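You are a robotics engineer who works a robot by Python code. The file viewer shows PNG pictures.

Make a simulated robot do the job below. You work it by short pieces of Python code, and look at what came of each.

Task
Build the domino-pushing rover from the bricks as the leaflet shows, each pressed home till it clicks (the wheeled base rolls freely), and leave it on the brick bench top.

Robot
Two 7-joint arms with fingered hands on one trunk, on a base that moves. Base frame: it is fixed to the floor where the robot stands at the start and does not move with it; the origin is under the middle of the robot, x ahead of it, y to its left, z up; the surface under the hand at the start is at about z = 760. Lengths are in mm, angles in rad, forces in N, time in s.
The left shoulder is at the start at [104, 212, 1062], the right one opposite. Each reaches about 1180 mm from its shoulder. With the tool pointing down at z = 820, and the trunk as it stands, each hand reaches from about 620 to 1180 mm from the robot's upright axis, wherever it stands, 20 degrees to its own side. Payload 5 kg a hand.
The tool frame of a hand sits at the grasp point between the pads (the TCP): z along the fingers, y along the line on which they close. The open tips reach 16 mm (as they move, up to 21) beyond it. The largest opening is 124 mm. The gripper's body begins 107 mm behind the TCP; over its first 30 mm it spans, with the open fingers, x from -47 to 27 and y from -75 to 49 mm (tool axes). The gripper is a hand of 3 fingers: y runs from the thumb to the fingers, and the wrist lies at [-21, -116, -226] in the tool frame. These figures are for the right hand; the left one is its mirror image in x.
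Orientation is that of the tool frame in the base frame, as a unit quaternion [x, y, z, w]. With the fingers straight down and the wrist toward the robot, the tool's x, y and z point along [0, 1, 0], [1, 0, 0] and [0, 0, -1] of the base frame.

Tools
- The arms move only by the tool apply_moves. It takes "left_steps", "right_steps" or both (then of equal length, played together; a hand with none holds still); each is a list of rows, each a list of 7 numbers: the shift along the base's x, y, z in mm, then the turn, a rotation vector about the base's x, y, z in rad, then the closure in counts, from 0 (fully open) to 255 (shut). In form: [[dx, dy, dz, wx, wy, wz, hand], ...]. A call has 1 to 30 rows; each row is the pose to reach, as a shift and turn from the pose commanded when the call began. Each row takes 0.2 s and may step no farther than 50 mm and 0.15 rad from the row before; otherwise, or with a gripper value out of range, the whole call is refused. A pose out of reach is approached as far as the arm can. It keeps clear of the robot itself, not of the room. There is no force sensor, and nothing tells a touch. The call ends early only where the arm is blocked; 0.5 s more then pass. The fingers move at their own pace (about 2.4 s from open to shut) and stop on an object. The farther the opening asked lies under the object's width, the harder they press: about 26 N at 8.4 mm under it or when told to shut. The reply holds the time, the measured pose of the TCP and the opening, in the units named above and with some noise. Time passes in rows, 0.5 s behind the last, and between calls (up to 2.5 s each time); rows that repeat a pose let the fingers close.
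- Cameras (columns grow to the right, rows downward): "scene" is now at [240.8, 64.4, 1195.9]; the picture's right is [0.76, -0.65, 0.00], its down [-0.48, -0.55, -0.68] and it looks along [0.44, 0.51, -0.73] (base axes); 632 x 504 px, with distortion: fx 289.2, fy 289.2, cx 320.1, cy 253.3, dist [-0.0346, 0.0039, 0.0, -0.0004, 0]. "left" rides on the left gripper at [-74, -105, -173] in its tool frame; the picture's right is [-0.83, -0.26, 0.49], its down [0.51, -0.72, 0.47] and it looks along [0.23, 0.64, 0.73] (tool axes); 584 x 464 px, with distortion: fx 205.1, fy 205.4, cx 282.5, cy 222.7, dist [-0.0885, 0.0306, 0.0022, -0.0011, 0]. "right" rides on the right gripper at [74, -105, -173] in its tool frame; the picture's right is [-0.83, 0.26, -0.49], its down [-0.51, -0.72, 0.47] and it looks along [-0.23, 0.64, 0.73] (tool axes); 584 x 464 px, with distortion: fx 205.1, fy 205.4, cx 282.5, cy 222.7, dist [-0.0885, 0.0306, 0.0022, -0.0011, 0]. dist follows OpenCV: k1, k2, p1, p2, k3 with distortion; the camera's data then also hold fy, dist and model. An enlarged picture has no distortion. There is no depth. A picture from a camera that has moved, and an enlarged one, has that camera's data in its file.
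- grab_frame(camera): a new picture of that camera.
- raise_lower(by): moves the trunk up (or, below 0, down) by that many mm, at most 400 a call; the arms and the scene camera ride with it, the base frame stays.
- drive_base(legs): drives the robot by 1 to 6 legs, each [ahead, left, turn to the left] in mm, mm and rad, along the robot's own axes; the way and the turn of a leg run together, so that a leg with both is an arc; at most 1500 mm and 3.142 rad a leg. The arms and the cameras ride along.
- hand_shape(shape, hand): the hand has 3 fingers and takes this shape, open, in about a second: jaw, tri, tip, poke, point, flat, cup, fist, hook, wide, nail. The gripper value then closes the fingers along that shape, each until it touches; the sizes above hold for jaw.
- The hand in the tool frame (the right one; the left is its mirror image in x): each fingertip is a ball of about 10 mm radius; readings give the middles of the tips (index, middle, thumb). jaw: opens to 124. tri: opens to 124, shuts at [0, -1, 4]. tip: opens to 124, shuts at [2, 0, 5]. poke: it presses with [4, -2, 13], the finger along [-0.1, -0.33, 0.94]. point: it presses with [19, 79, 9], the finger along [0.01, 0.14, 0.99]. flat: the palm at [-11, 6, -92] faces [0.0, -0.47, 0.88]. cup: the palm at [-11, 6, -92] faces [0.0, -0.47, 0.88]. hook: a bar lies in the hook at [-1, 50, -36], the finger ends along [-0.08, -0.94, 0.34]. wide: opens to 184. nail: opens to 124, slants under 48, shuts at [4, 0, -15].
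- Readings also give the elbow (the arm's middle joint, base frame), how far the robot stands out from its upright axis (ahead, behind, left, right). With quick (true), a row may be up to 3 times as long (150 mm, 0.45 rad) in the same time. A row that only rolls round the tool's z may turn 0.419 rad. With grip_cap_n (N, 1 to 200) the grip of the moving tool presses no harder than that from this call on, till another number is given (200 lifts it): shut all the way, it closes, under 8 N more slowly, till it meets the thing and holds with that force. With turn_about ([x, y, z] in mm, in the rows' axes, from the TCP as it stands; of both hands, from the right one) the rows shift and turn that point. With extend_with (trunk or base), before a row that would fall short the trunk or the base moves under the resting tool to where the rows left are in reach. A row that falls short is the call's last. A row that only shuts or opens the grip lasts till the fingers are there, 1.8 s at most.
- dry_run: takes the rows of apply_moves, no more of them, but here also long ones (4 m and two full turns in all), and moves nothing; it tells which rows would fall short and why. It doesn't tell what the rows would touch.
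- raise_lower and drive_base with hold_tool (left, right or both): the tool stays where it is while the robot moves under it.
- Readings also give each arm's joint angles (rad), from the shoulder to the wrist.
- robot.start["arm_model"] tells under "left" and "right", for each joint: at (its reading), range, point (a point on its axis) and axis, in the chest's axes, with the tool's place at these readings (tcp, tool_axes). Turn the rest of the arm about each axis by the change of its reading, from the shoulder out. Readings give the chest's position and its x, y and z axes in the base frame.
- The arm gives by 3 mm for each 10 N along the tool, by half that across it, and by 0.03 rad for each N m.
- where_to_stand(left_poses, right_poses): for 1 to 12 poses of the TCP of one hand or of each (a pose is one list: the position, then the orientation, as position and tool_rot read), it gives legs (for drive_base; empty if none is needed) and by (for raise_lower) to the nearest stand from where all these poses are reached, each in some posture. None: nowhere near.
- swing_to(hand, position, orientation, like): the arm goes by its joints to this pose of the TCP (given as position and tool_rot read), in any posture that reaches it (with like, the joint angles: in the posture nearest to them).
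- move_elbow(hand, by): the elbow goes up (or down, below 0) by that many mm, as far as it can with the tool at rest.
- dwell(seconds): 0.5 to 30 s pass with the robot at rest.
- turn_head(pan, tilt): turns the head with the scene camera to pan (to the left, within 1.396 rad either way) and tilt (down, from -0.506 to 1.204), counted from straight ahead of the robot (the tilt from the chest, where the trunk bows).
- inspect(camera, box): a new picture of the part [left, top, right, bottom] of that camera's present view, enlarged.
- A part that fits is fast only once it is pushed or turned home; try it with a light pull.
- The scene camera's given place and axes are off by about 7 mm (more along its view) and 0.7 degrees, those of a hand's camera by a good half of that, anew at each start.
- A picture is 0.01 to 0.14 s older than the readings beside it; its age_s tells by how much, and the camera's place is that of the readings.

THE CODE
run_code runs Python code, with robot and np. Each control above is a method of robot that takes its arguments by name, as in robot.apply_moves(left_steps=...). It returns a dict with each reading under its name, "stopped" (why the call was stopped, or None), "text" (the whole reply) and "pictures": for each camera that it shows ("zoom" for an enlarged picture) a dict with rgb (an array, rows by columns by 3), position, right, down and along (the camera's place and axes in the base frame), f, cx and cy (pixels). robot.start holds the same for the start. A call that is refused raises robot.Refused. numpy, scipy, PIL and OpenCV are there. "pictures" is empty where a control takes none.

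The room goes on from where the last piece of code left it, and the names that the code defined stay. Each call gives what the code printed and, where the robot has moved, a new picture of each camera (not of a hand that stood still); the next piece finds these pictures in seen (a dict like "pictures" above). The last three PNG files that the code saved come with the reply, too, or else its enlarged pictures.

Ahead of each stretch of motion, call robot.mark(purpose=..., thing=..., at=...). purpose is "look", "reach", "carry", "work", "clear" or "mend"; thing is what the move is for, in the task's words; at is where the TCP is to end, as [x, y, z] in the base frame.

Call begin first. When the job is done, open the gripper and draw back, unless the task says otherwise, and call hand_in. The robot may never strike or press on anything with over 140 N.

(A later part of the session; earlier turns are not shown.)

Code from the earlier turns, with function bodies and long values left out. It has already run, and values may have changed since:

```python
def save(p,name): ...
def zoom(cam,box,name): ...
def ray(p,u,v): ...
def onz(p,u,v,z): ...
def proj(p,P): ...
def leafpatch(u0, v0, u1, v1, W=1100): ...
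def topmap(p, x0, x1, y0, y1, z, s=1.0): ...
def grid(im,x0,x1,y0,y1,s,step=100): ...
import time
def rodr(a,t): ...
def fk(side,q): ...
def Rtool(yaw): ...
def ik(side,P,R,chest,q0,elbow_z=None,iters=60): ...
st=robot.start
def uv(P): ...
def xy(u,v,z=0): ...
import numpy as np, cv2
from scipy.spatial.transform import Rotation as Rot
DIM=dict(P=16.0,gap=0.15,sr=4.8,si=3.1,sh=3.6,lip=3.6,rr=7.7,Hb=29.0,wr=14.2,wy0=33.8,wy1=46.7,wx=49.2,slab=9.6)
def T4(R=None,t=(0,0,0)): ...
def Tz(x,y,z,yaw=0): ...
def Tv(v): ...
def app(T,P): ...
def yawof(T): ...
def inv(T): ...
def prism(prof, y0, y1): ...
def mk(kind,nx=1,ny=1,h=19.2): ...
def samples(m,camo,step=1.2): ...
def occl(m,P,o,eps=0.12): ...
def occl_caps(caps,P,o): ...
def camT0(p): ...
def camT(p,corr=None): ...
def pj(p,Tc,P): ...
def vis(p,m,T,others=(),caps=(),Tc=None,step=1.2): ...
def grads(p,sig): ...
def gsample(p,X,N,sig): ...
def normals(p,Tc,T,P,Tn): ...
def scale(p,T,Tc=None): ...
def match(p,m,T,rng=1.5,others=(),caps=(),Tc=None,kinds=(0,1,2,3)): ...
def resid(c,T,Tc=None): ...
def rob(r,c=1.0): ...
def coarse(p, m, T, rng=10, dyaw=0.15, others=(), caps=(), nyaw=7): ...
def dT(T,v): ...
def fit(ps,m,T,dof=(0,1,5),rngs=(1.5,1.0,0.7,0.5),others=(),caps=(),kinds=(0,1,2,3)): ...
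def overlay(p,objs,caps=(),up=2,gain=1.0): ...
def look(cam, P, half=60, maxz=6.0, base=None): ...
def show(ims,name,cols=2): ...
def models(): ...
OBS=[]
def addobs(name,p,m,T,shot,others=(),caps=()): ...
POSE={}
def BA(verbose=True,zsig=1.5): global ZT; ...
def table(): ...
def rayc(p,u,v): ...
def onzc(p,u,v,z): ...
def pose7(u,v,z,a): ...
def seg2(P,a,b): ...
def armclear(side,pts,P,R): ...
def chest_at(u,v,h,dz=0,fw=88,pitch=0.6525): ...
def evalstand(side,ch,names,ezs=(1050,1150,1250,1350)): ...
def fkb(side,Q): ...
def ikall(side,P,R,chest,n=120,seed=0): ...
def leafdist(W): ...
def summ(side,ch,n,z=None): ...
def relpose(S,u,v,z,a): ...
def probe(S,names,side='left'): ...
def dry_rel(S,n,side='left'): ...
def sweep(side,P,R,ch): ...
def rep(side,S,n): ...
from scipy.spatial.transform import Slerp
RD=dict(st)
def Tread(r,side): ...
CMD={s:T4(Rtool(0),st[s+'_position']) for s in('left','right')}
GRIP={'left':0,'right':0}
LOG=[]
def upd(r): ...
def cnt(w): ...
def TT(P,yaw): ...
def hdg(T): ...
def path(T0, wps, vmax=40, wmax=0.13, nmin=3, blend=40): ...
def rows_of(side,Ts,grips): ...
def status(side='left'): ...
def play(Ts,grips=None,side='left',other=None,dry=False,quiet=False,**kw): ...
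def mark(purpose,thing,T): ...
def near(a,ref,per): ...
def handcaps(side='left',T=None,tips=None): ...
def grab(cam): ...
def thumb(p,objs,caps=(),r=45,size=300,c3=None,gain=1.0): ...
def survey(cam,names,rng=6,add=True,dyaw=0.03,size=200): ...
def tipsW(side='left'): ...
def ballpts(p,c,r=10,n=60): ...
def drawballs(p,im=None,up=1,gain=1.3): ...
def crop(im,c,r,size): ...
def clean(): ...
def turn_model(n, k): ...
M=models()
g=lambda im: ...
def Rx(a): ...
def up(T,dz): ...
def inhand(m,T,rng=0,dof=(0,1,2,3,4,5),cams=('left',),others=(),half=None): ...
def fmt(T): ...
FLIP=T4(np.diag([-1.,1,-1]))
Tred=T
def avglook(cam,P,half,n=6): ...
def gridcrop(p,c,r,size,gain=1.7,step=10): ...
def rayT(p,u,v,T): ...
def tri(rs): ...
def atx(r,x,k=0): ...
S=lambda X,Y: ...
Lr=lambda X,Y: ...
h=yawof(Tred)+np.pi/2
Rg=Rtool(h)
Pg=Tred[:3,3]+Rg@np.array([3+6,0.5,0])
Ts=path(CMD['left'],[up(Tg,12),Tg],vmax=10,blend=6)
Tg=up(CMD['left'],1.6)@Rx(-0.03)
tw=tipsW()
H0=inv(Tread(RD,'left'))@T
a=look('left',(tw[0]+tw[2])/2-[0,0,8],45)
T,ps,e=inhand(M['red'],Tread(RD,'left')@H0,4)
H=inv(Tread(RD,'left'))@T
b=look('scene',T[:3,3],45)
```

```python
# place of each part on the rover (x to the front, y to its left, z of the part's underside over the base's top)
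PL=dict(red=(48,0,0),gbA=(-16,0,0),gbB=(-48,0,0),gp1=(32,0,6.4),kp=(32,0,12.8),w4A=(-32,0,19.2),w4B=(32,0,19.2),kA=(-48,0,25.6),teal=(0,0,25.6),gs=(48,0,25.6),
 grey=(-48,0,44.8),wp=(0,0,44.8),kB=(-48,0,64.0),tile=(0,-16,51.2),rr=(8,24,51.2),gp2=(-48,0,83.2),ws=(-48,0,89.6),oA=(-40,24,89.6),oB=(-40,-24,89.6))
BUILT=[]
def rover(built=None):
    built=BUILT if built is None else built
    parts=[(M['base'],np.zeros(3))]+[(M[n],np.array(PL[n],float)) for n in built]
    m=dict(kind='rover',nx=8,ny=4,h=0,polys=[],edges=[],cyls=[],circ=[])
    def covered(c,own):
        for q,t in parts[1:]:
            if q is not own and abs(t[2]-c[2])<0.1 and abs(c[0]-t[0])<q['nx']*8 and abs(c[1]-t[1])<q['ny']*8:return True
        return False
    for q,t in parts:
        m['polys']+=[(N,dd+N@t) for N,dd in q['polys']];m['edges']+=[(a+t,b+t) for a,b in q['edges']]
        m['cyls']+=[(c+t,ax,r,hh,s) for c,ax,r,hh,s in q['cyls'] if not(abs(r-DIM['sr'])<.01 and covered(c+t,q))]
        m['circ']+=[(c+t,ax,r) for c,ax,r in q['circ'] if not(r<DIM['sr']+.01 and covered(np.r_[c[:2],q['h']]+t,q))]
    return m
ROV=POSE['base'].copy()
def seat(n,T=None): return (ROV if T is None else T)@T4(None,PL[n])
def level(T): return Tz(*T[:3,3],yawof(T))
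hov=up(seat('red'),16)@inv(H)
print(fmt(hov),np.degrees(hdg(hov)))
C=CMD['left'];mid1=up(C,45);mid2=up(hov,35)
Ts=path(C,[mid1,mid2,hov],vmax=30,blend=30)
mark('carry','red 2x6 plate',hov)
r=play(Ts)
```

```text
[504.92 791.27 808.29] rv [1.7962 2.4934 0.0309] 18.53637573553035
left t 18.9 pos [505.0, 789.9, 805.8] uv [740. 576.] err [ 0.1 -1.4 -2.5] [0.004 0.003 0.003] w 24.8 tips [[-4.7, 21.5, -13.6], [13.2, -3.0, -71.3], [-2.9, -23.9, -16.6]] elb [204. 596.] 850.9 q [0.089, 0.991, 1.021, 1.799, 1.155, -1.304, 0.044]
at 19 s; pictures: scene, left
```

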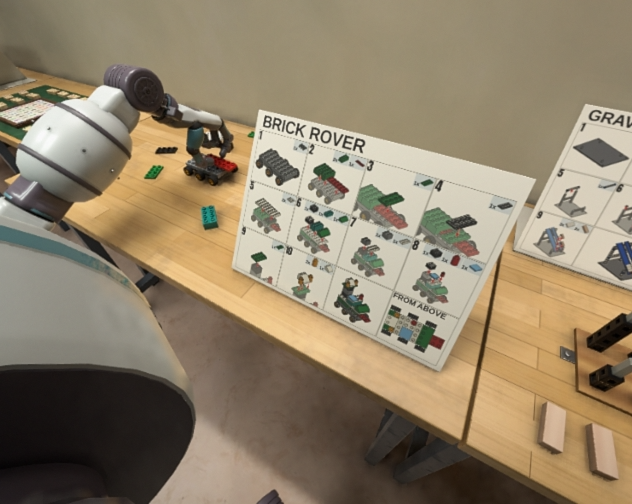

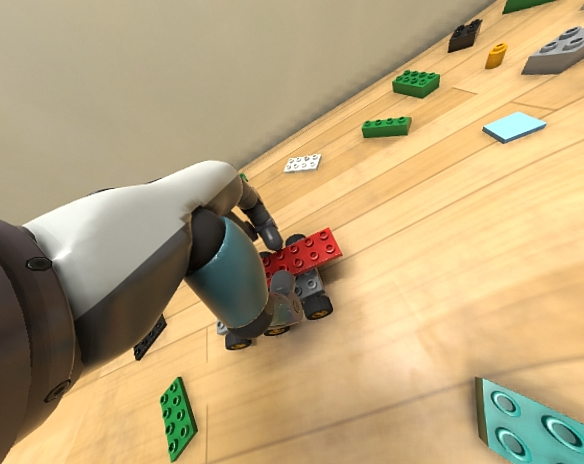

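```python
def handcaps(side='left',T=None,tips=None):
    T=Tread(RD,side) if T is None else T;tips=np.array(RD[side+'_fingertips'] if tips is None else tips);caps=[]
    for k,t in enumerate(tips):
        if k==1 and t[2]<-40: caps+=[(t+[0,22,10],t,12.),(t+[0,22,10],np.array([14,45,-70.]),13.)];continue
        s=np.clip((3-t[2])/18,0,1)
        if k<2:
            kn=t+[0,2+13*s,-21+6*s];mid=np.array([t[0],0.45*t[1]+28+8*s,-48.-8*s]);top=np.array([t[0],32,-100.]);caps+=[(t,kn,10.8),(kn,kn+[-3,0,0],12.5),(kn,mid,12.0),(mid,top,14)]
        else:
            sl=np.clip((72+t[1])/48,0,1)*0.8*(1-s)+1.3*s;kn=t+28*np.array([0,-np.sin(sl),-np.cos(sl)]);mid=np.array([2,0.25*t[1]-50,-52.-6*s]);top=np.array([4,-42,-105.])
            caps+=[(t,kn,11.0),(kn+[-3,0,0],kn+[3,0,0],13.5),(kn,mid,12.5),(mid,mid+[0,2,-8],17),(mid+[0,4,-22],top,22)]
    caps+=[(np.array([0,-30,-120.]),np.array([0,25,-100.]),26)]
    return [(app(T,a),app(T,b),r) for a,b,r in caps]
SADJ=np.zeros(3)
def joint(n,Tp,Tr=None,cams=('left','scene'),rngR=3,rngP=3,half=None,pdof=(0,1,2,3,4,5),rsig=(3,3,1.0,0.004,0.004,0.03),psig=(3,3,3,.1,.1,.1),ps=None,built=None,verbose=True):
    global SADJ
    Tr=ROV.copy() if Tr is None else Tr;mr=rover(built);m=M[n] if n else None;caps=handcaps()
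    c0=seat(n,Tr)[:3,3]+[0,0,8] if n else Tr[:3,3]+[0,0,15]
    if ps is None: ps=[look(c,c0 if c!='scene' else 0.5*(c0+Tr[:3,3]),(half or 62) if c!='scene' else 75) for c in cams]
    sa={p['cam']:(SADJ.copy() if p['cam']=='scene' else np.zeros(3)) for p in ps}
    for p in ps:p['adj']=T4(None,sa[p['cam']])
    oth=[(m,Tp)] if n else []
    Tr0,Tp0=Tr.copy(),(Tp.copy() if n else None)
    sc=[p for p in ps if p['cam']=='scene']
    if rngR:
        if sc:Tr,_=coarse(sc[0],mr,Tr,rngR,0.02 if rngR<4 else 0.06,others=oth,caps=caps,nyaw=5);Tr,_,_=fit(sc,mr,Tr,others=oth,caps=caps,rngs=(1.2,.8))
        if ps[0]['cam']!='scene':
            T1,s1=coarse(ps[0],mr,Tr,2.5 if sc else rngR,0,others=oth,caps=caps)
            if s1>0:
                dd=T1[:3,3]-Tr[:3,3];Tr=T1
                for p in sc:sa['scene']+=dd;p['adj']=T4(None,sa['scene'])
    if n and rngP:Tp,_=coarse(ps[0],m,Tp,rngP,0.04,caps=caps,nyaw=5);Tp,_,_=fit(ps[:1],m,Tp,dof=[k for k in pdof if k!=2],caps=caps,rngs=(1.2,.8))
    S6=np.array([1,1,1,50,50,50.]);extra=[p for p in ps[1:]]
    def dv(T,T0):return np.r_[T[:3,3]-T0[:3,3],Rot.from_matrix(T[:3,:3]@T0[:3,:3].T).as_rotvec()]
    for rng in(1.5,1.0,.7,.5):
        cs=[]
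        for k,p in enumerate(ps):
            c=match(p,mr,Tr,rng,[(m,Tp)] if n else [],caps)
            if c is not None and len(c['P'])>3:cs.append((k,0,c))
            if n:
                c=match(p,m,Tp,rng,[(mr,Tr)],caps)
                if c is not None and len(c['P'])>3:cs.append((k,1,c))
        Tcs=[camT(p) for p in ps];N=12+3*len(extra)
        def raw(x):
            A=[dT(Tr,x[:6]/S6),dT(Tp,x[6:12]/S6) if n else None];Tc=[Tcs[0]]+[T4(None,x[12+3*k:15+3*k])@Tcs[k+1] for k in range(len(extra))]
            return np.concatenate([resid(c,A[o],Tc[k]) for k,o,c in cs])
        wv=np.concatenate([c['w']**2*min(1,250/len(c['P']))**0.5 for k,o,c in cs])/4.0;cv=np.concatenate([np.full(len(c['P']),max(0.7,0.25*rng*c['s'])) for k,o,c in cs])
        pm=np.r_[dv(Tr,Tr0)*S6,dv(Tp,Tp0)*S6 if n else np.zeros(6),np.concatenate([sa[p['cam']]-(SADJ if p['cam']=='scene' else 0) for p in extra]) if extra else []]
        psg=np.array(psig,float).copy();psg[[k for k in range(6) if k not in pdof]]=1e-4
        if n and m['kind']=='round':psg[5]=1e-4
        pw=1/np.r_[np.array(rsig)*S6,psg*S6,np.full(3*len(extra),1.2)]**2
        x=np.zeros(N);r0=raw(x);J=np.stack([(raw(np.eye(N)[j]*0.01)-r0)/0.01 for j in range(N)],1)
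        for it in range(8):
            r=r0+J@x;w=wv/(1+(r/cv)**2);Hh=J.T@(w[:,None]*J)+np.diag(pw);x=x-np.linalg.solve(Hh,J.T@(w*r)+pw*(x+pm))
        Tr=dT(Tr,x[:6]/S6)
        if n:Tp=dT(Tp,x[6:12]/S6)
        for k,p in enumerate(extra):sa[p['cam']]+=x[12+3*k:15+3*k];p['adj']=T4(None,sa[p['cam']])
    q=[(ps[k]['cam'][0]+'RP'[o],len(c['P']),round(len(c['P'])/c['n'],2),round(float(np.median(np.abs(resid(c,[Tr,Tp][o])))/c['s']),2)) for k,o,c in cs]
    out=dict(Tr=Tr,Tp=Tp,ps=ps,caps=caps,mr=mr,m=m,sa=sa,q=q)
    if n:
        E=inv(seat(n,Tr))@Tp;C=np.linalg.inv(Hh);D=np.zeros((3,N));lever=Tp[:3,3]-Tr[:3,3];D[:,6:9]=np.eye(3);D[:,:3]=-np.eye(3);D[:,3:6]=np.cross(np.eye(3),lever).T/-50
        D=Tr[:3,:3].T@D;out['E']=E
        if verbose:print(n,'off seat',fmt(E),'sd',np.round(np.sqrt(np.diag(D@C@D.T)),2))
    if verbose:print('  rover moved',np.round(Tr0[:3,:3].T@dv(Tr,Tr0)[:3],2),np.round(Tr0[:3,:3].T@dv(Tr,Tr0)[3:],4),'sa',np.round(sa.get('scene',0),1),q)
    return out
def jshow(o,name='o1.png',raw=False):
    objs=[(o['mr'],o['Tr'])]+([(o['m'],o['Tp'])] if o['m'] else []);ims=[]
    for p in o['ps']:
        if p['cam']=='scene':
            c=pj(p,camT(p),objs[-1][1][:3,3]*.6+.4*o['Tr'][:3,3])[0];R=int(scale(p,o['Tr'])*78)
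            ims.append(crop(cv2.resize(g(p['rgb']*.8),None,fx=2,fy=2,interpolation=cv2.INTER_CUBIC) if raw else overlay(p,objs,o['caps'],up=2,gain=1.3),c*2,R*2,600)[60:540])
        else:ims.append(p['rgb'] if raw else overlay(p,objs,o['caps'],up=1))
    show(ims,name,3)
t0=time.time()
o=joint('red',Tread(RD,'left')@H);jshow(o);print(time.time()-t0)
print('in hand',fmt(inv(Tread(RD,'left'))@o['Tp']@FLIP))
```

```text
red off seat [-0.9  -0.15 14.63] rv [0.0011 0.072  0.0067] sd [0.1  0.14 0.18]
  rover moved [ 0.1   0.83 -0.36] [ 0.0004  0.0003 -0.0002] sa [ 0.8 -0.   0.1] [('lR', 151, 0.94, 0.05), ('lP', 602, 0.95, 0.11), ('sR', 608, 0.95, 0.21), ('sP', 709, 0.96, 0.2)]
5.636948585510254
in hand [-7.37 -2.06  0.15] rv [0.0532 0.111  0.0156]
at 19 s; pictures: o1.png
```

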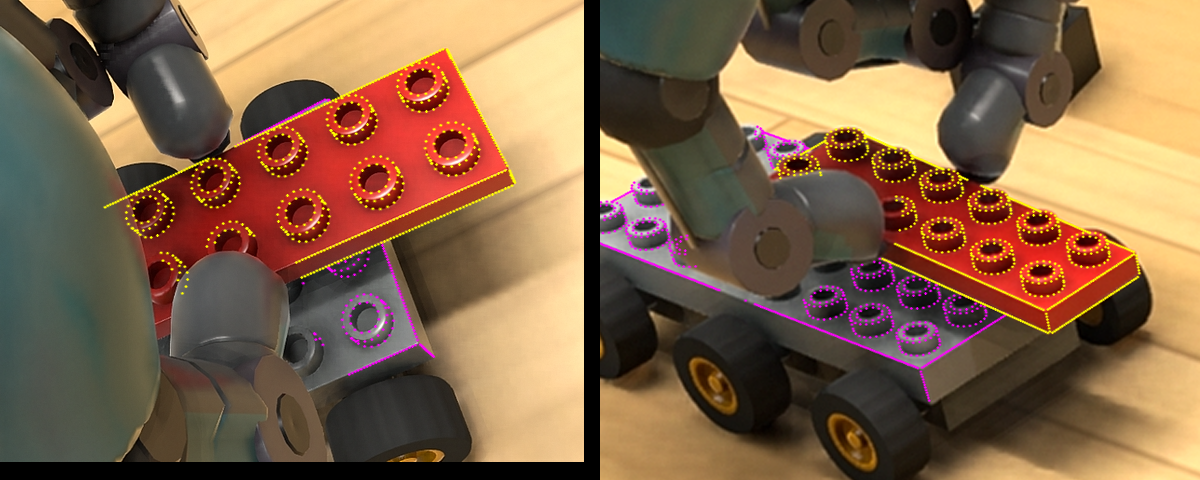

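```python
def toward(o,n,dz,off=(0,0),pitch=0.0):
    tgt=seat(n,level(o['Tr']))@T4(rodr([0,1,0],pitch),(off[0],off[1],dz));return tgt@inv(o['Tp'])@CMD['left'],tgt
def inter(T0,T1,fr):
    sl=Slerp([0,1],Rot.from_matrix([T0[:3,:3],T1[:3,:3]]));return [T4(sl(f).as_matrix(),T0[:3,3]+f*(T1[:3,3]-T0[:3,3])) for f in fr]
def accept(o):
    global ROV,SADJ,H
    ROV=level(o['Tr']);SADJ=o['sa'].get('scene',SADJ).copy()
    if o['Tp'] is not None:H=inv(Tread(RD,'left'))@o['Tp']
accept(o)
Tc_,tgt=toward(o,'red',6.5,pitch=-0.01)
mark('carry','red 2x6 plate',Tc_)
r=play(inter(CMD['left'],Tc_,[.4,.8,1]))
o=joint('red',Tread(RD,'left')@H,rngR=2);jshow(o);accept(o);print('in hand',fmt(H@FLIP))
```

```text
left t 20.0 pos [506.6, 792.7, 799.6] uv [742. 578.] err [1.3 2.1 0.2] [ 0.005 -0.001  0.001] w 24.8 tips [[-4.7, 21.5, -13.6], [13.2, -3.0, -71.3], [-2.9, -23.9, -16.6]] elb [207. 592.] 847.7 q [0.113, 0.981, 1.014, 1.751, 1.227, -1.297, 0.016]  
red off seat [-1.97  1.07  8.3 ] rv [ 0.0048 -0.0093  0.0022] sd [0.09 0.14 0.18]
  rover moved [-0.7  -0.33  0.23] [ 0.001   0.0005 -0.0013] sa [0.3 0.7 0.3] [('lR', 191, 0.88, 0.06), ('lP', 603, 0.97, 0.1), ('sR', 525, 0.91, 0.22), ('sP', 698, 0.98, 0.2)]
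in hand [-7.75 -3.57  0.64] rv [0.0514 0.113  0.0128]
at 20 s; pictures: scene, left, o1.png
```

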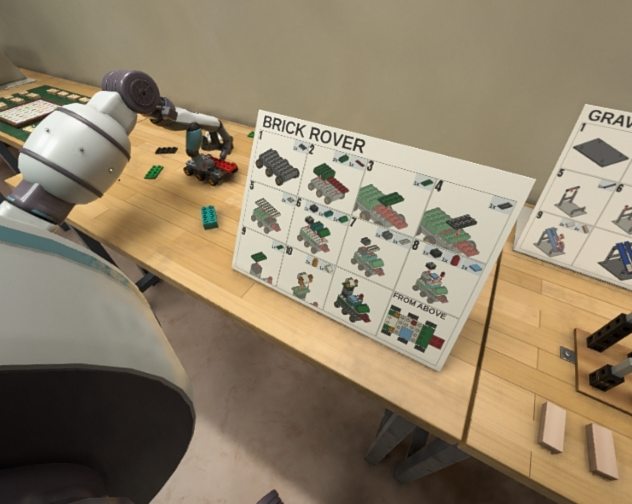

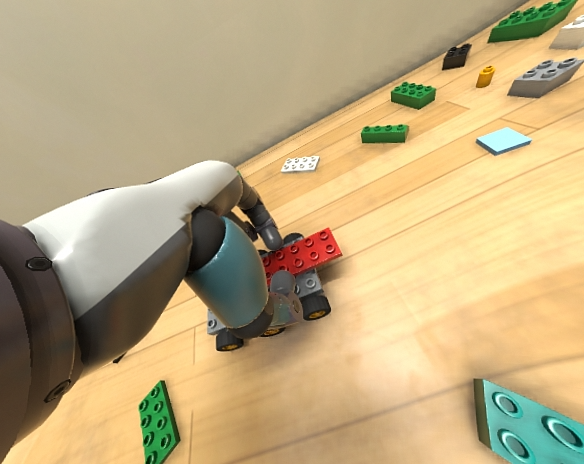

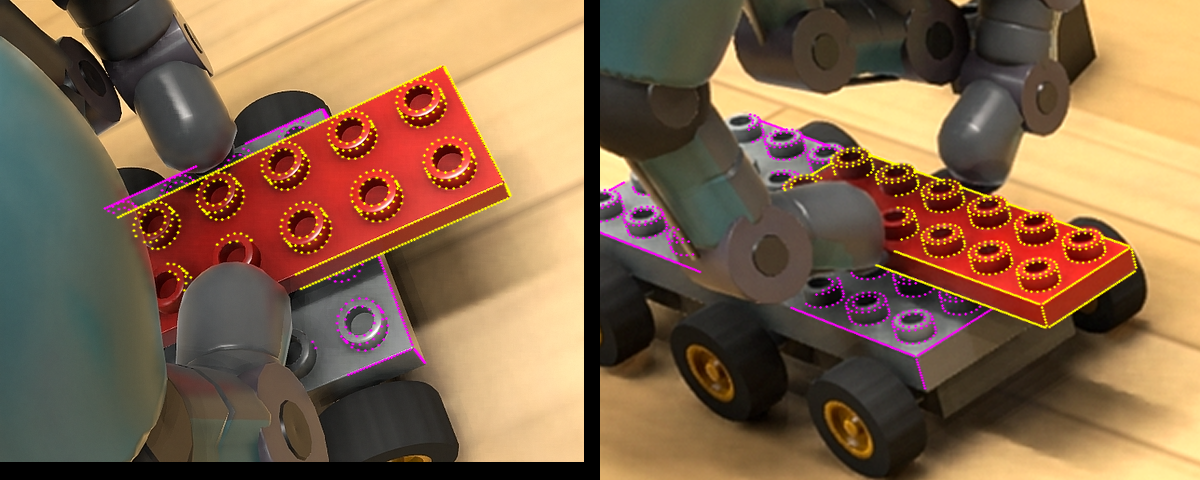

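```python
print(fmt(inv(Tread(RD,'left'))@camT0(o['ps'][0])))
seen_=set()
for ob in OBS:
    if ob['cam']=='left' and ob['shot'] not in seen_:
        seen_.add(ob['shot']);k=ob['shot'][1];rd=st if k==0 else LOG[k-1];print(k,fmt(inv(Tread(rd,'left'))@ob['c']['T0']))
for rd in LOG:
    cp,cR=np.array(rd['chest position']),np.array(rd['chest axes']).T;p,R,_,_=fk('left',rd['left_joint angles']);print(rd['t'],np.round(cR@p+cp-rd['left_position'],1),rd['chest position'],rd['chest axes'][0],rd['left_joint angles'],rd['right_position'])
```

```text
[ -72.   -106.53 -173.37] rv [-0.5544 -0.854  -2.5158]
0 [ -73.31 -105.94 -172.95] rv [-0.554  -0.8554 -2.5173]
1 [ -73.48 -105.41 -173.99] rv [-0.5537 -0.8543 -2.5171]
2 [ -74.24 -104.85 -173.09] rv [-0.5537 -0.8507 -2.5161]
3.0 [ 0.3  0.1 -0.1] [88.6, 0.3, 1074.9] [0.7953, 0.0001, -0.6062] [-0.103, 0.532, 1.424, 2.396, 1.068, -1.644, 0.257] [500.9, -327.5, 1120.3]
4.5 [ 1.3  0.  -0.9] [87.9, -1.0, 1075.0] [0.7954, 0.0003, -0.606] [-0.105, 0.459, 1.358, 2.349, 1.012, -1.55, 0.173] [500.9, -327.8, 1120.0]
6.6 [ 1.1  0.3 -1.2] [87.9, -0.8, 1074.9] [0.7954, 0.0002, -0.6061] [-0.113, 0.483, 1.354, 2.34, 1.018, -1.578, 0.188] [499.4, -329.0, 1121.1]
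7.7 [-0. -1. -1.] [88.0, -0.4, 1074.1] [0.7953, 0.0, -0.6062] [-0.117, 0.51, 1.379, 2.344, 1.04, -1.604, 0.206] [499.6, -328.5, 1121.2]
9.0 [-0.1 -0.9 -0.9] [87.9, -0.5, 1074.1] [0.7953, 0.0, -0.6062] [-0.117, 0.51, 1.379, 2.344, 1.04, -1.604, 0.206] [499.5, -328.5, 1121.2]
11.6 [-0.7 -1.1 -1.4] [87.9, -0.5, 1074.1] [0.7953, 0.0, -0.6062] [-0.11, 0.487, 1.381, 2.356, 1.028, -1.578, 0.194] [499.5, -328.5, 1121.2]
13.1 [-2.1 -0.5 -1.5] [87.9, -0.5, 1074.1] [0.7953, 0.0, -0.6062] [-0.099, 0.417, 1.311, 2.374, 0.942, -1.517, 0.199] [499.5, -328.5, 1121.2]
14.6 [-0.8 -0.4 -1.6] [87.9, -0.6, 1074.1] [0.7954, 0.0001, -0.6061] [-0.094, 0.398, 1.318, 2.386, 0.935, -1.491, 0.187] [499.5, -328.6, 1121.2]
15.9 [-0.1 -0.8 -1.5] [88.0, -0.5, 1074.1] [0.7953, 0.0, -0.6062] [-0.101, 0.435, 1.365, 2.396, 0.976, -1.532, 0.211] [499.5, -328.6, 1121.1]
18.9 [-0.8  0.6 -0.5] [88.4, -0.8, 1073.2] [0.7948, 0.0, -0.6069] [0.089, 0.991, 1.021, 1.799, 1.155, -1.304, 0.044] [499.9, -327.0, 1120.0]
20.0 [-0.6 -1.2 -1.1] [88.4, -0.8, 1073.2] [0.7948, 0.0, -0.6069] [0.113, 0.981, 1.014, 1.751, 1.227, -1.297, 0.016] [499.9, -327.1, 1120.0]
at 20 s; pictures: none, as the robot has not moved
```

```python
def handT(side='left'):
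    # the hand's pose as its camera's place gives it
    return camT0(grab(side))@inv(MOUNT[side])
MOUNT={'left':T4(Rot.from_rotvec([-0.5540,-0.8540,-2.5165]).as_matrix(),[-74,-105,-173])}
def accept(o):
    global ROV,SADJ,H
    ROV=level(o['Tr']);SADJ=o['sa'].get('scene',SADJ).copy()
    if o['Tp'] is not None:H=inv(handT())@o['Tp']
accept(o)
Tc_,tgt=toward(o,'red',5.0,pitch=-0.005)
r=play(inter(CMD['left'],Tc_,[.6,1]))
o=joint('red',handT()@H,rngR=2);jshow(o);accept(o);print('in hand',fmt(H@FLIP))
```

```text
left t 20.8 pos [507.1, 788.4, 795.9] uv [741. 574.] err [ 2.2 -0.  -0.3] [-0.001 -0.003  0.002] w 24.7 tips [[-4.7, 21.5, -13.6], [13.2, -3.0, -71.3], [-3.8, -23.9, -15.8]] elb [204. 590.] 845.5 q [0.113, 0.979, 1.007, 1.756, 1.227, -1.299, 0.024]  
red off seat [2.39 0.41 5.03] rv [ 0.0085 -0.0013  0.0202] sd [0.09 0.15 0.19]
  rover moved [0.96 0.16 0.05] [0.0007 0.0012 0.001 ] sa [ 1.   0.3 -0. ] [('lR', 178, 0.78, 0.08), ('lP', 603, 0.94, 0.1), ('sR', 597, 0.94, 0.2), ('sP', 692, 0.95, 0.21)]
in hand [-10.04  -1.99   1.24] rv [ 0.0387  0.1237 -0.0046]
at 21 s; pictures: scene, left, o1.png
```

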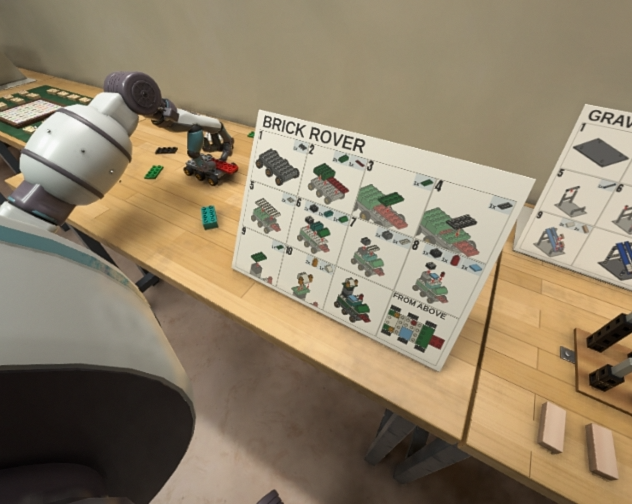

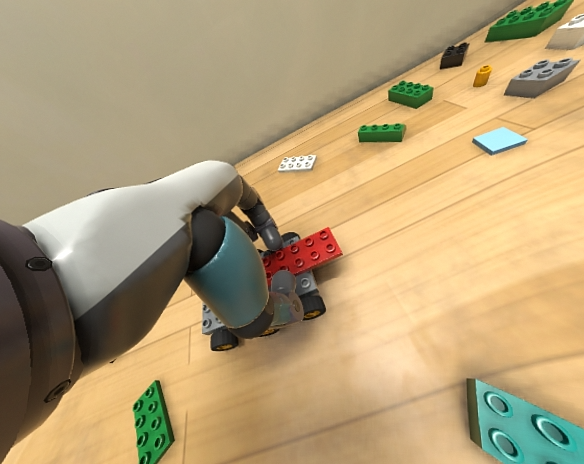

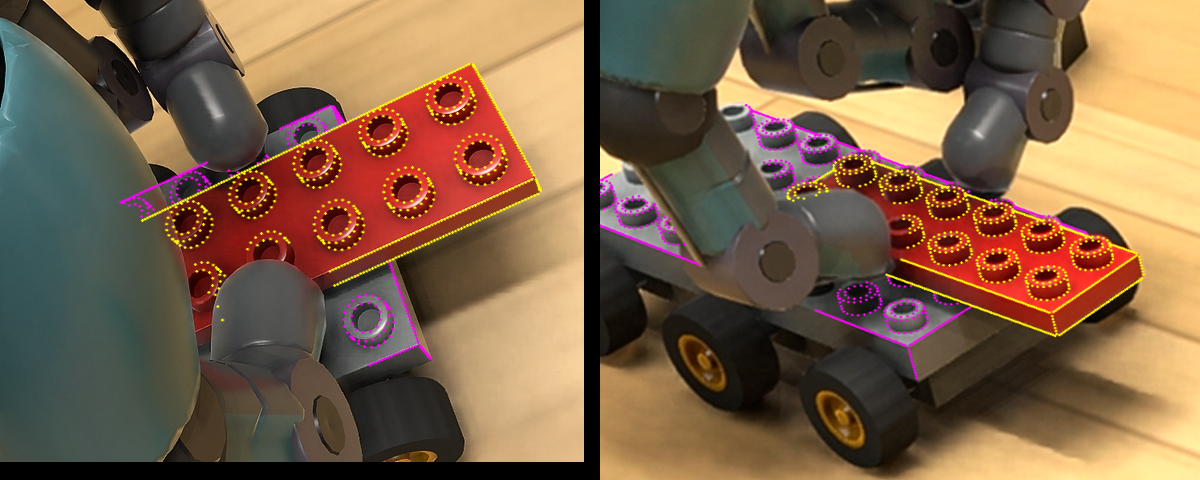

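```python
Tc_,tgt=toward(o,'red',3.6,off=(0.4,0),pitch=0.0)
Tmid=Tc_.copy();Tmid[2,3]=CMD['left'][2,3]
r=play(inter(CMD['left'],Tmid,[.35,.75,1])+[Tc_])
o=joint('red',handT()@H,rngR=2);jshow(o);accept(o);print('in hand',fmt(H@FLIP))
for rd in LOG[-3:]:
    cp,cR=np.array(rd['chest position']),np.array(rd['chest axes']).T;p,R,_,_=fk('left',rd['left_joint angles']);print(rd['t'],np.round(cR@p+cp-rd['left_position'],1),rd['chest position'],rd['left_joint angles'],rd['right_position'])
print('cam-based err',np.round(handT()[:3,3]-CMD['left'][:3,3],2))
```

```text
left t 21.8 pos [503.7, 789.5, 795.8] uv [738. 576.] err [-0.4 -0.8  1. ] [-0.001 -0.001 -0.005] w 24.7 tips [[-4.7, 21.5, -13.6], [13.2, -3.0, -71.3], [-3.8, -23.9, -15.8]] elb [210. 593.] 849.4 q [0.112, 0.986, 1.007, 1.74, 1.248, -1.309, -0.009]  
red off seat [ 0.08 -0.13  3.89] rv [-0.0023  0.0062  0.004 ] sd [0.08 0.14 0.18]
  rover moved [ 0.62 -1.05  0.22] [ 0.0012  0.0009 -0.0112] sa [ 0.8  0.6 -0. ] [('lR', 203, 0.79, 0.06), ('lP', 620, 0.95, 0.1), ('sR', 643, 0.96, 0.22), ('sP', 705, 0.96, 0.21)]
in hand [-10.    -1.9    1.53] rv [ 0.0387  0.1299 -0.0048]
20.0 [-0.6 -1.2 -1.1] [88.4, -0.8, 1073.2] [0.113, 0.981, 1.014, 1.751, 1.227, -1.297, 0.016] [499.9, -327.1, 1120.0]
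20.8 [-0.8 -1.4 -0.7] [88.4, -1.0, 1073.2] [0.113, 0.979, 1.007, 1.756, 1.227, -1.299, 0.024] [499.9, -327.2, 1119.9]
21.8 [ 0.4 -0.7 -2.1] [88.4, -0.9, 1073.2] [0.112, 0.986, 1.007, 1.74, 1.248, -1.309, -0.009] [500.0, -327.2, 1119.9]
cam-based err [-1.   -0.08  1.14]
at 22 s; pictures: scene, o1.png
```

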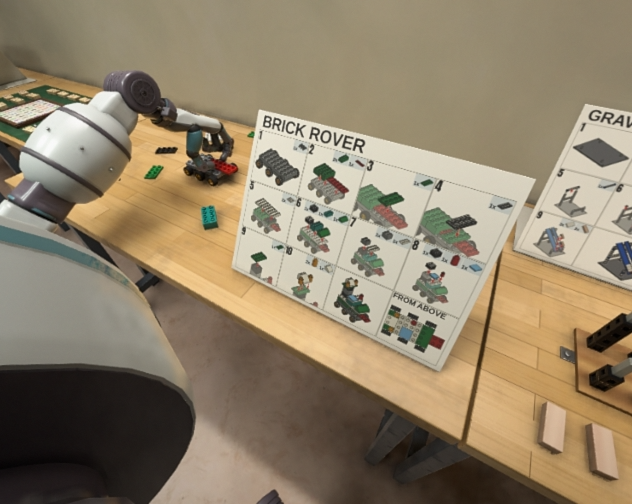

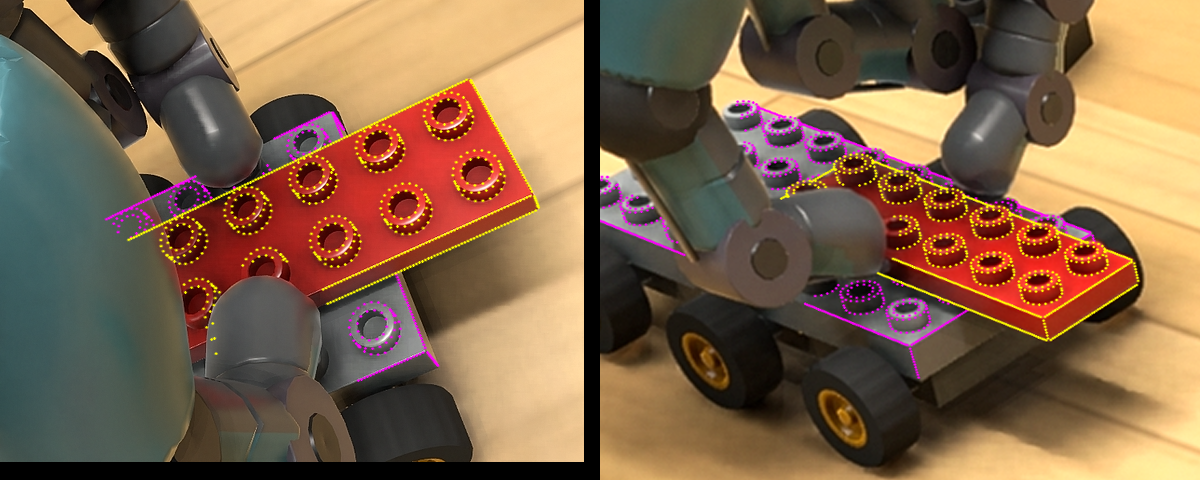

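```python
mark('work','red 2x6 plate',up(CMD['left'],-4))
r=play([up(CMD['left'],z) for z in (-1.3,-2.7,-4)])
o=joint('red',handT()@H,rngR=2);jshow(o);accept(o);print('in hand',fmt(H@FLIP))
print('cam-based err',np.round(handT()[:3,3]-CMD['left'][:3,3],2))
```

```text
left t 22.6 pos [504.5, 790.4, 791.9] uv [739. 577.] err [0.4 0.1 1.1] [-0.002 -0.002 -0.003] w 24.7 tips [[-5.0, 20.8, -15.1], [13.2, -3.0, -71.3], [-4.6, -24.6, -15.7]] elb [208. 594.] 845.9 q [0.112, 0.986, 1.004, 1.737, 1.246, -1.304, -0.012]  
red off seat [ 0.08 -0.1   3.53] rv [-0.0142  0.0042  0.0009] sd [0.08 0.14 0.18]
  rover moved [-0.58  0.23 -0.51] [0.0003 0.0014 0.0013] sa [ 0.7  0.5 -0.3] [('lR', 204, 0.81, 0.09), ('lP', 609, 0.94, 0.1), ('sR', 601, 0.96, 0.2), ('sP', 710, 0.97, 0.22)]
in hand [-10.32  -2.34  -0.45] rv [ 0.0516  0.1279 -0.0019]
cam-based err [-0.39  0.79  2.26]
at 23 s; pictures: scene, o1.png
```

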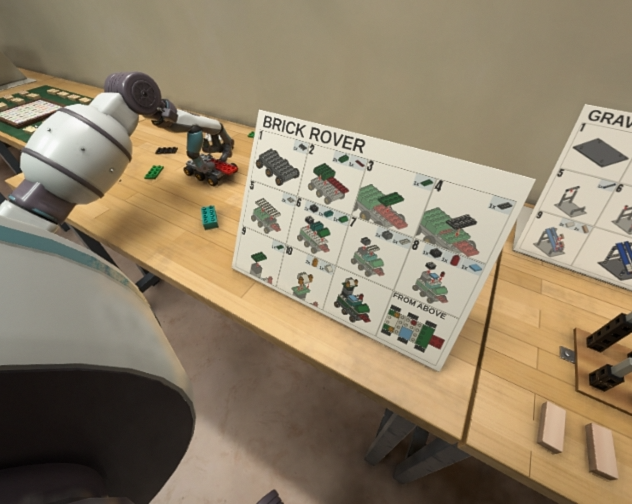

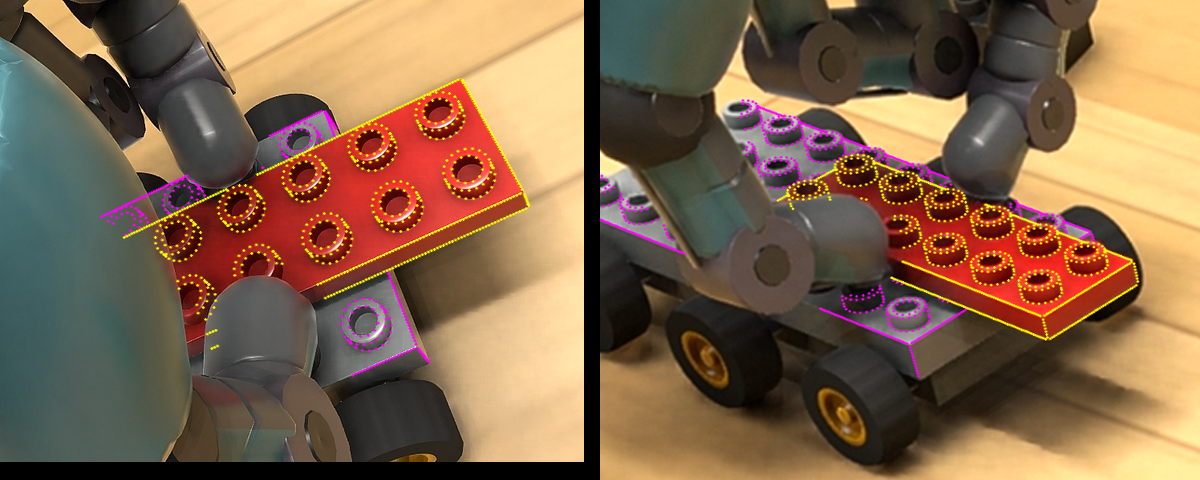

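```python
C=CMD['left'];hR=yawof(ROV)+np.pi/2
def presspose(pt,h,tip=(-4,-2,13)):
    R=Rtool(h);return T4(R,np.array(pt)-R@np.array(tip,float))
pt=app(ROV,(32,0,6.4+3.6+3.5));Tp_=presspose(pt+[0,0,18],hR)
mark('work','red 2x6 plate',Tp_)
r=play([up(C,1.0),up(C,2.0),up(C,12)]+inter(up(C,12),Tp_,[.4,.8,1]),cnt(38),grip_cap_n=200)
r=robot.hand_shape(shape='poke',hand='left');upd(r);GRIP['left']=0;status()
o=joint('red',o['Tp'],rngR=2,rngP=1);jshow(o,raw=True);accept(o)
```

```text
left t 24.3 pos [500.6, 801.1, 835.9] uv [739. 588.] err [-0.   0.7  0.2] [-0.003  0.002  0.002] w 38.1 tips [[-3.6, 29.1, -15.4], [13.0, -4.7, -57.3], [-3.3, -30.2, -16.6]] elb [222. 603.] 875.9 q [0.082, 1.058, 1.051, 1.765, 1.183, -1.382, 0.012]  
left t 25.9 pos [500.5, 801.1, 836.0] uv [739. 588.] err [-0.1  0.7  0.3] [-0.002  0.001 -0.001] w 0.0 tips [[-4.6, 7.4, 6.2], [12.4, -4.5, -50.0], [-13.8, -2.0, -44.9]] elb [222. 603.] 875.9 q [0.082, 1.058, 1.051, 1.765, 1.183, -1.381, 0.01]  
red off seat [0.18 0.02 3.45] rv [-0.0119  0.0038  0.0007] sd [0.08 0.1  0.17]
  rover moved [-0.18  0.96  0.86] [ 0.0013  0.0003 -0.0013] sa [1.7 0.7 0.4] [('lR', 383, 0.89, 0.07), ('lP', 727, 0.88, 0.09), ('sR', 1192, 0.97, 0.21), ('sP', 910, 0.97, 0.23)]
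at 26 s; pictures: scene, left, o1.png
```

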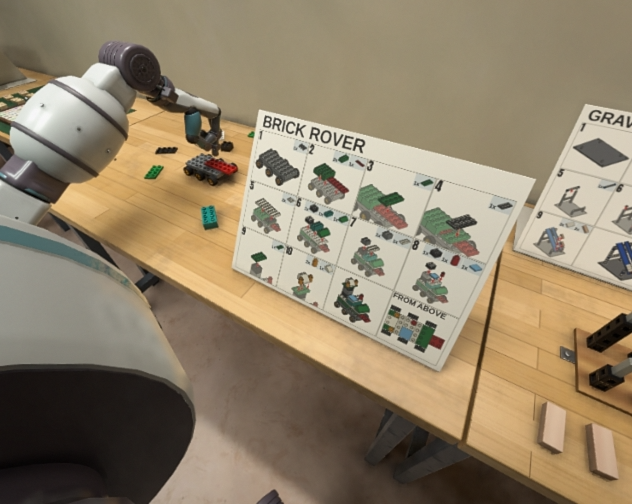

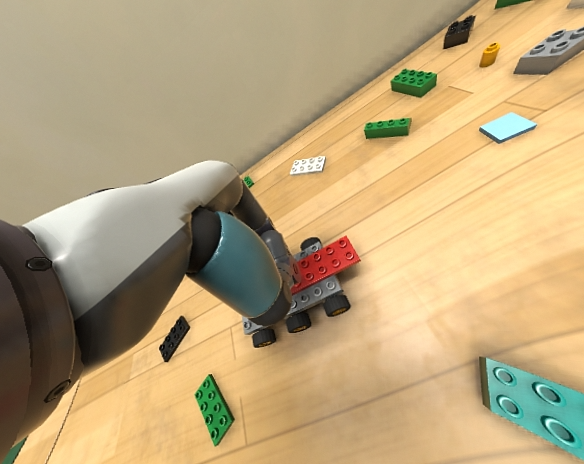

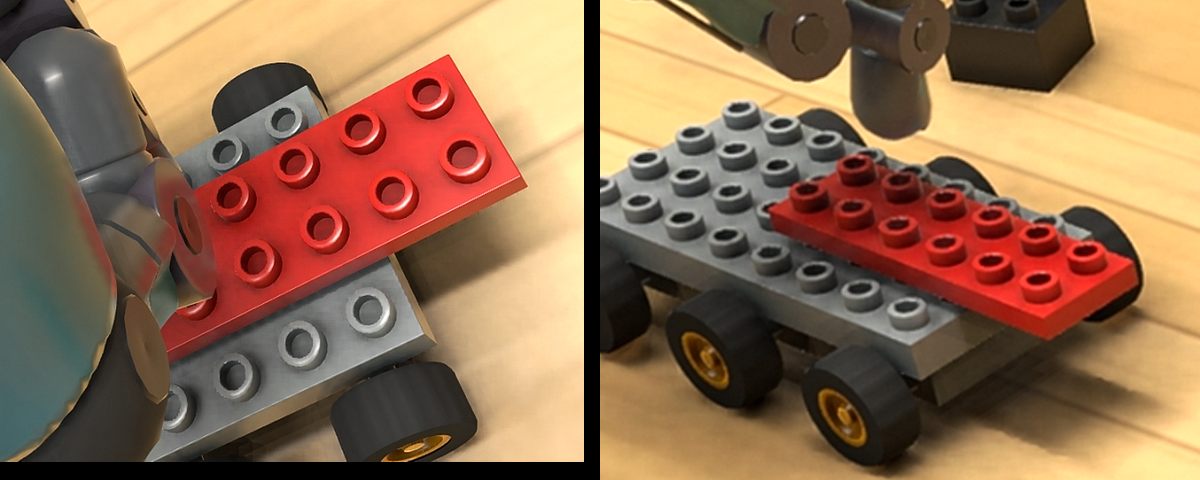

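```python
pA=avglook('left',app(o['Tp'],(10,0,6)),45);caps=handcaps()
def score(T,p,m):
    T1,cs,e=fit([p],m,T,dof=(0,1,2,3,4,5),rngs=(.8,.6),caps=caps);c=cs[0];c=match(p,m,T1,0.9,caps=caps);r=np.abs(resid(c,T1))/c['s'];return np.mean(np.minimum(r,.4)),T1
D0=dict(DIM)
for key,vals in(('sh',(3.4,3.7,4.0,4.3,4.6)),('sr',(4.5,4.6,4.7,4.8,4.9)),('si',(2.8,2.9,3.0,3.1,3.2)),('gap',(0,.1,.2,.3))):
    res=[]
    for v in vals:
        DIM[key]=v;s,T1=score(o['Tp'],pA,mk('brick',6,2,6.4));res.append(s);print(key,v,round(s,4),np.round(T1[:3,3]-o['Tp'][:3,3],2))
    DIM[key]=vals[int(np.argmin(res))]
print(DIM)
```

```text
sh 3.4 0.1277 [-0.35 -0.18  0.52]
sh 3.7 0.1205 [-0.29 -0.16  0.4 ]
sh 4.0 0.1142 [-0.19 -0.12  0.18]
sh 4.3 0.12 [-0.07 -0.08 -0.09]
sh 4.6 0.1225 [ 0.1  -0.02 -0.45]
sr 4.5 0.104 [ 0.07 -0.05 -0.37]
sr 4.6 0.1001 [-0.05 -0.09 -0.13]
sr 4.7 0.1033 [-0.14 -0.11  0.06]
sr 4.8 0.1142 [-0.19 -0.12  0.18]
sr 4.9 0.1325 [-0.19 -0.12  0.18]
si 2.8 0.117 [-0.   -0.08 -0.22]
si 2.9 0.106 [-0.06 -0.09 -0.1 ]
si 3.0 0.0977 [-0.1  -0.1  -0.02]
si 3.1 0.1001 [-0.05 -0.09 -0.13]
si 3.2 0.1078 [ 0.01 -0.07 -0.27]
gap 0 0.1231 [ 0.2   0.16 -0.86]
gap 0.1 0.1061 [ 0.01 -0.01 -0.31]
gap 0.2 0.092 [-0.19 -0.19  0.24]
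gap 0.3 0.0815 [-0.41 -0.36  0.8 ]
{'P': 16.0, 'gap': 0.3, 'sr': 4.6, 'si': 3.0, 'sh': 4.0, 'lip': 3.6, 'rr': 7.7, 'Hb': np.float64(32.52019659781174), 'wr': 14.2, 'wy0': 33.8, 'wy1': 46.7, 'wx': 49.2, 'slab': 9.6}
at 26 s; pictures: 432_zoom.png, 434_zoom.png, 436_zoom.png
```

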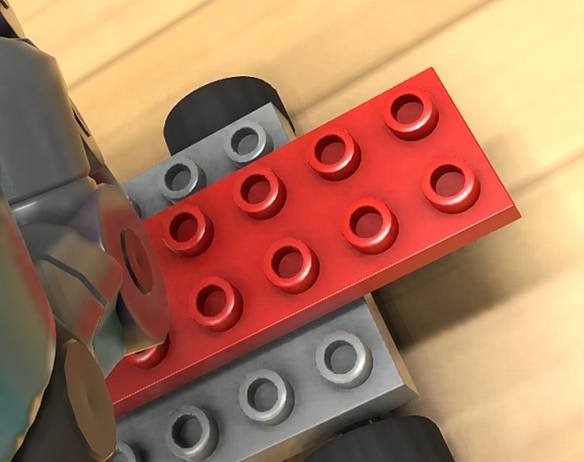

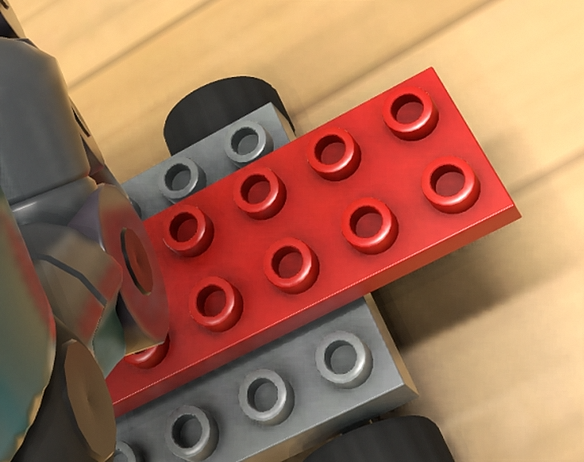

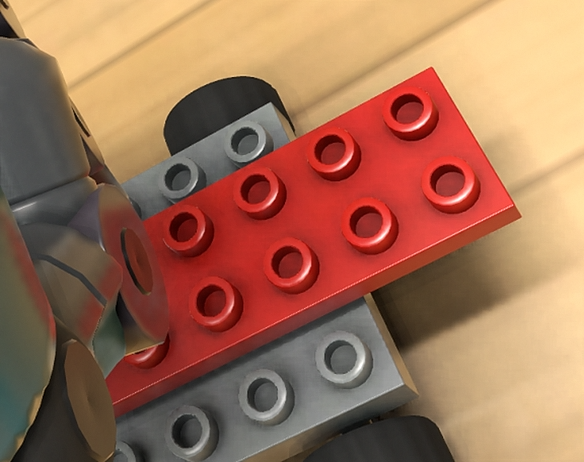

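```python
T1=o['Tp'];hh=6.4
for key,vals in(('sh',(4.0,4.2,4.4,4.6,4.8)),('gap',(.1,.2,.3,.4,.5)),('sr',(4.5,4.6,4.7,4.8)),('si',(2.9,3.0,3.1)),('sh',(4.0,4.2,4.4,4.6,4.8))):
    res=[];Ts_=[]
    for v in vals:
        DIM[key]=v;s,T2=score(T1,pA,mk('brick',6,2,hh));res.append(s);Ts_.append(T2)
    k=int(np.argmin(res));DIM[key]=vals[k];T1=Ts_[k];print(key,np.round(res,4))
print([round(score(T1,pA,mk('brick',6,2,x))[0],4) for x in(6.0,6.2,6.4,6.6)],DIM)
M=models()
o=joint('red',o['Tp'],rngR=0,rngP=0,ps=o['ps']);accept(o)
tip=np.array(RD['left_fingertips'][0])+[0,-1.5,0]
top=app(ROV,(32,0,o['E'][2,3]+6.4+DIM['sh']))
Tp0=presspose(top+[0,0,9],hR,tip);print(Tp0[:3,3]-CMD['left'][:3,3])
mark('work','red 2x6 plate',up(Tp0,-8))
r=play(inter(CMD['left'],up(Tp0,4),[.5,1])+[up(Tp0,z) for z in(0,-3,-6,-8)])
def camerr(): 
    e=handT()[:3,3]-CMD['left'][:3,3];print('cam-based err',np.round(e,2));return e
o=joint('red',o['Tp'],rngR=2,rngP=2.5);jshow(o,raw=True);accept(o);camerr()
```

```text
sh [0.0815 0.0784 0.0824 0.0931 0.1075]
gap [0.1089 0.09   0.0785 0.0746 0.078 ]
sr [0.0772 0.0744 0.0853 0.1035]
si [0.0794 0.0745 0.0801]
sh [0.0798 0.0745 0.0773 0.0879 0.1002]
[np.float64(0.075), np.float64(0.0694), np.float64(0.0745), np.float64(0.083)] {'P': 16.0, 'gap': 0.4, 'sr': 4.6, 'si': 3.0, 'sh': 4.2, 'lip': 3.6, 'rr': 7.7, 'Hb': np.float64(32.52019659781174), 'wr': 14.2, 'wy0': 33.8, 'wy1': 46.7, 'wx': 49.2, 'slab': 9.6}
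red off seat [0.04 0.07 3.38] rv [-0.0004  0.002  -0.0005] sd [0.08 0.09 0.16]
  rover moved [ 0.41 -0.58  1.09] [ 0.0033 -0.0004  0.0002] sa [1.6 1.5 1. ] [('lR', 398, 0.93, 0.06), ('lP', 722, 0.88, 0.05), ('sR', 1176, 0.96, 0.17), ('sP', 904, 0.97, 0.17)]
[ -7.33164059  -1.84196378 -13.36735454]
left t 27.5 pos [494.0, 800.3, 816.9] uv [733. 590.] err [0.7 1.7 2.6] [ 0.     0.    -0.001] w 0.0 tips [[-5.8, 1.5, 3.7], [12.6, -4.2, -55.6], [-9.4, -3.7, -50.1]] elb [213. 601.] 867.8 q [0.075, 1.025, 1.044, 1.777, 1.169, -1.363, -0.002]  
red off seat [0.01 0.08 3.32] rv [0.0076 0.0013 0.0001] sd [0.08 0.11 0.17]
  rover moved [-2.55 -1.    0.16] [ 0.0034 -0.0003  0.0002] sa [0.3 2.4 1.1] [('lR', 351, 0.98, 0.05), ('lP', 624, 0.92, 0.06), ('sR', 1019, 0.89, 0.18), ('sP', 752, 0.95, 0.18)]
cam-based err [-0.97  2.65  3.56]
at 28 s; pictures: scene, left, o1.png
```

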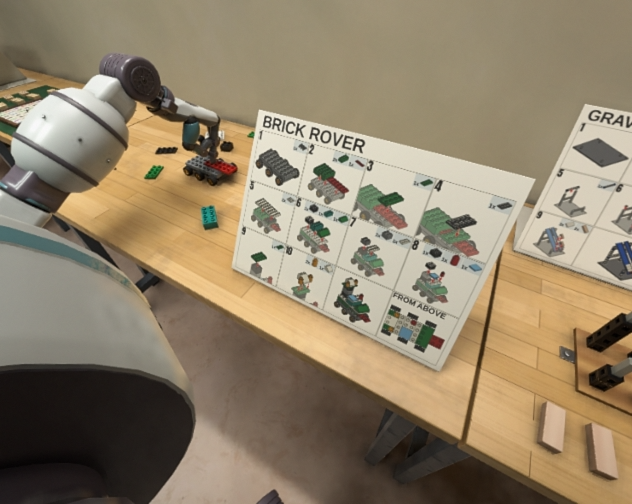

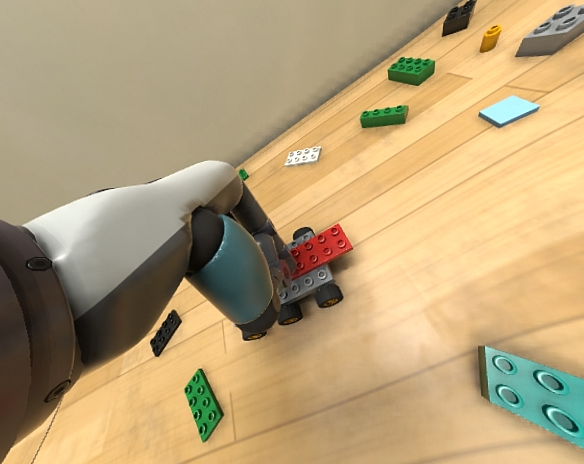

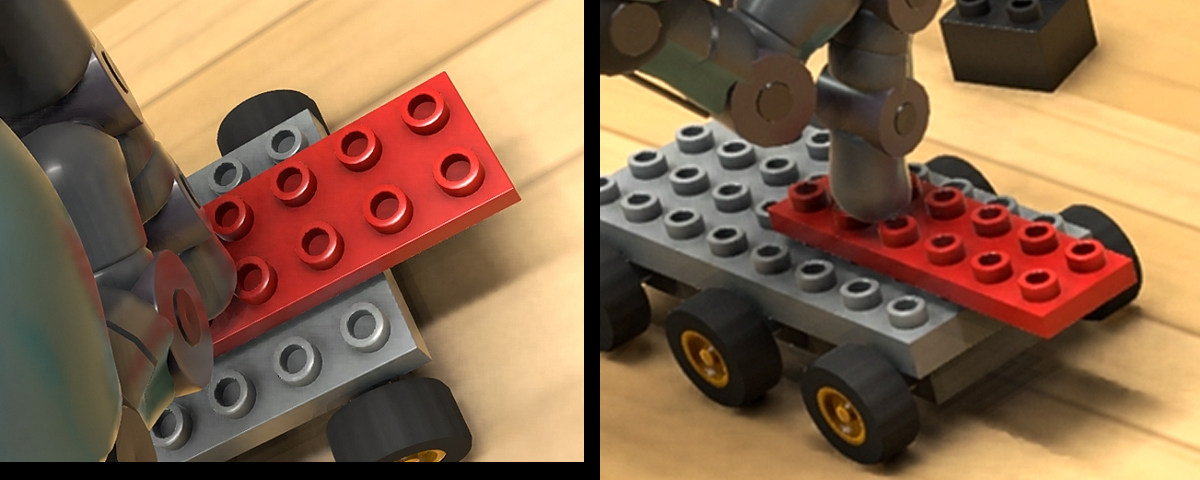

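```python
C=CMD['left'];yv=C[:3,1]
r=play([T4(None,yv*a+[0,0,z])@C for a,z in((1.5,-2),(3,-4.5),(4,-7))])
o=joint('red',o['Tp'],rngR=3,rngP=3);jshow(o,raw=True);accept(o);camerr()
print('tip on rover',app(inv(ROV),tipsW()[0]))
```

```text
left t 28.6 pos [497.0, 798.4, 814.2] uv [735. 587.] err [-0.1 -1.4  6.9] [ 0.    -0.003 -0.001] w 0.0 tips [[-4.8, -1.3, 3.0], [12.6, -4.2, -55.6], [-7.8, -6.6, -48.7]] elb [214. 603.] 867.3 q [0.08, 1.03, 1.03, 1.772, 1.168, -1.354, 0.002]  
red off seat [-0.02  0.1   3.11] rv [ 0.0153 -0.0004 -0.0002] sd [0.08 0.11 0.17]
  rover moved [2.53 0.96 0.  ] [ 0.0035 -0.0005  0.0005] sa [1.4 2.4 1.2] [('lR', 349, 0.98, 0.05), ('lP', 614, 0.96, 0.06), ('sR', 1007, 0.88, 0.18), ('sP', 750, 0.97, 0.18)]
cam-based err [-0.05  0.65  8.8 ]
tip on rover [33.48266829 -3.66052083 17.8700153 ]
at 29 s; pictures: scene, left, o1.png
```

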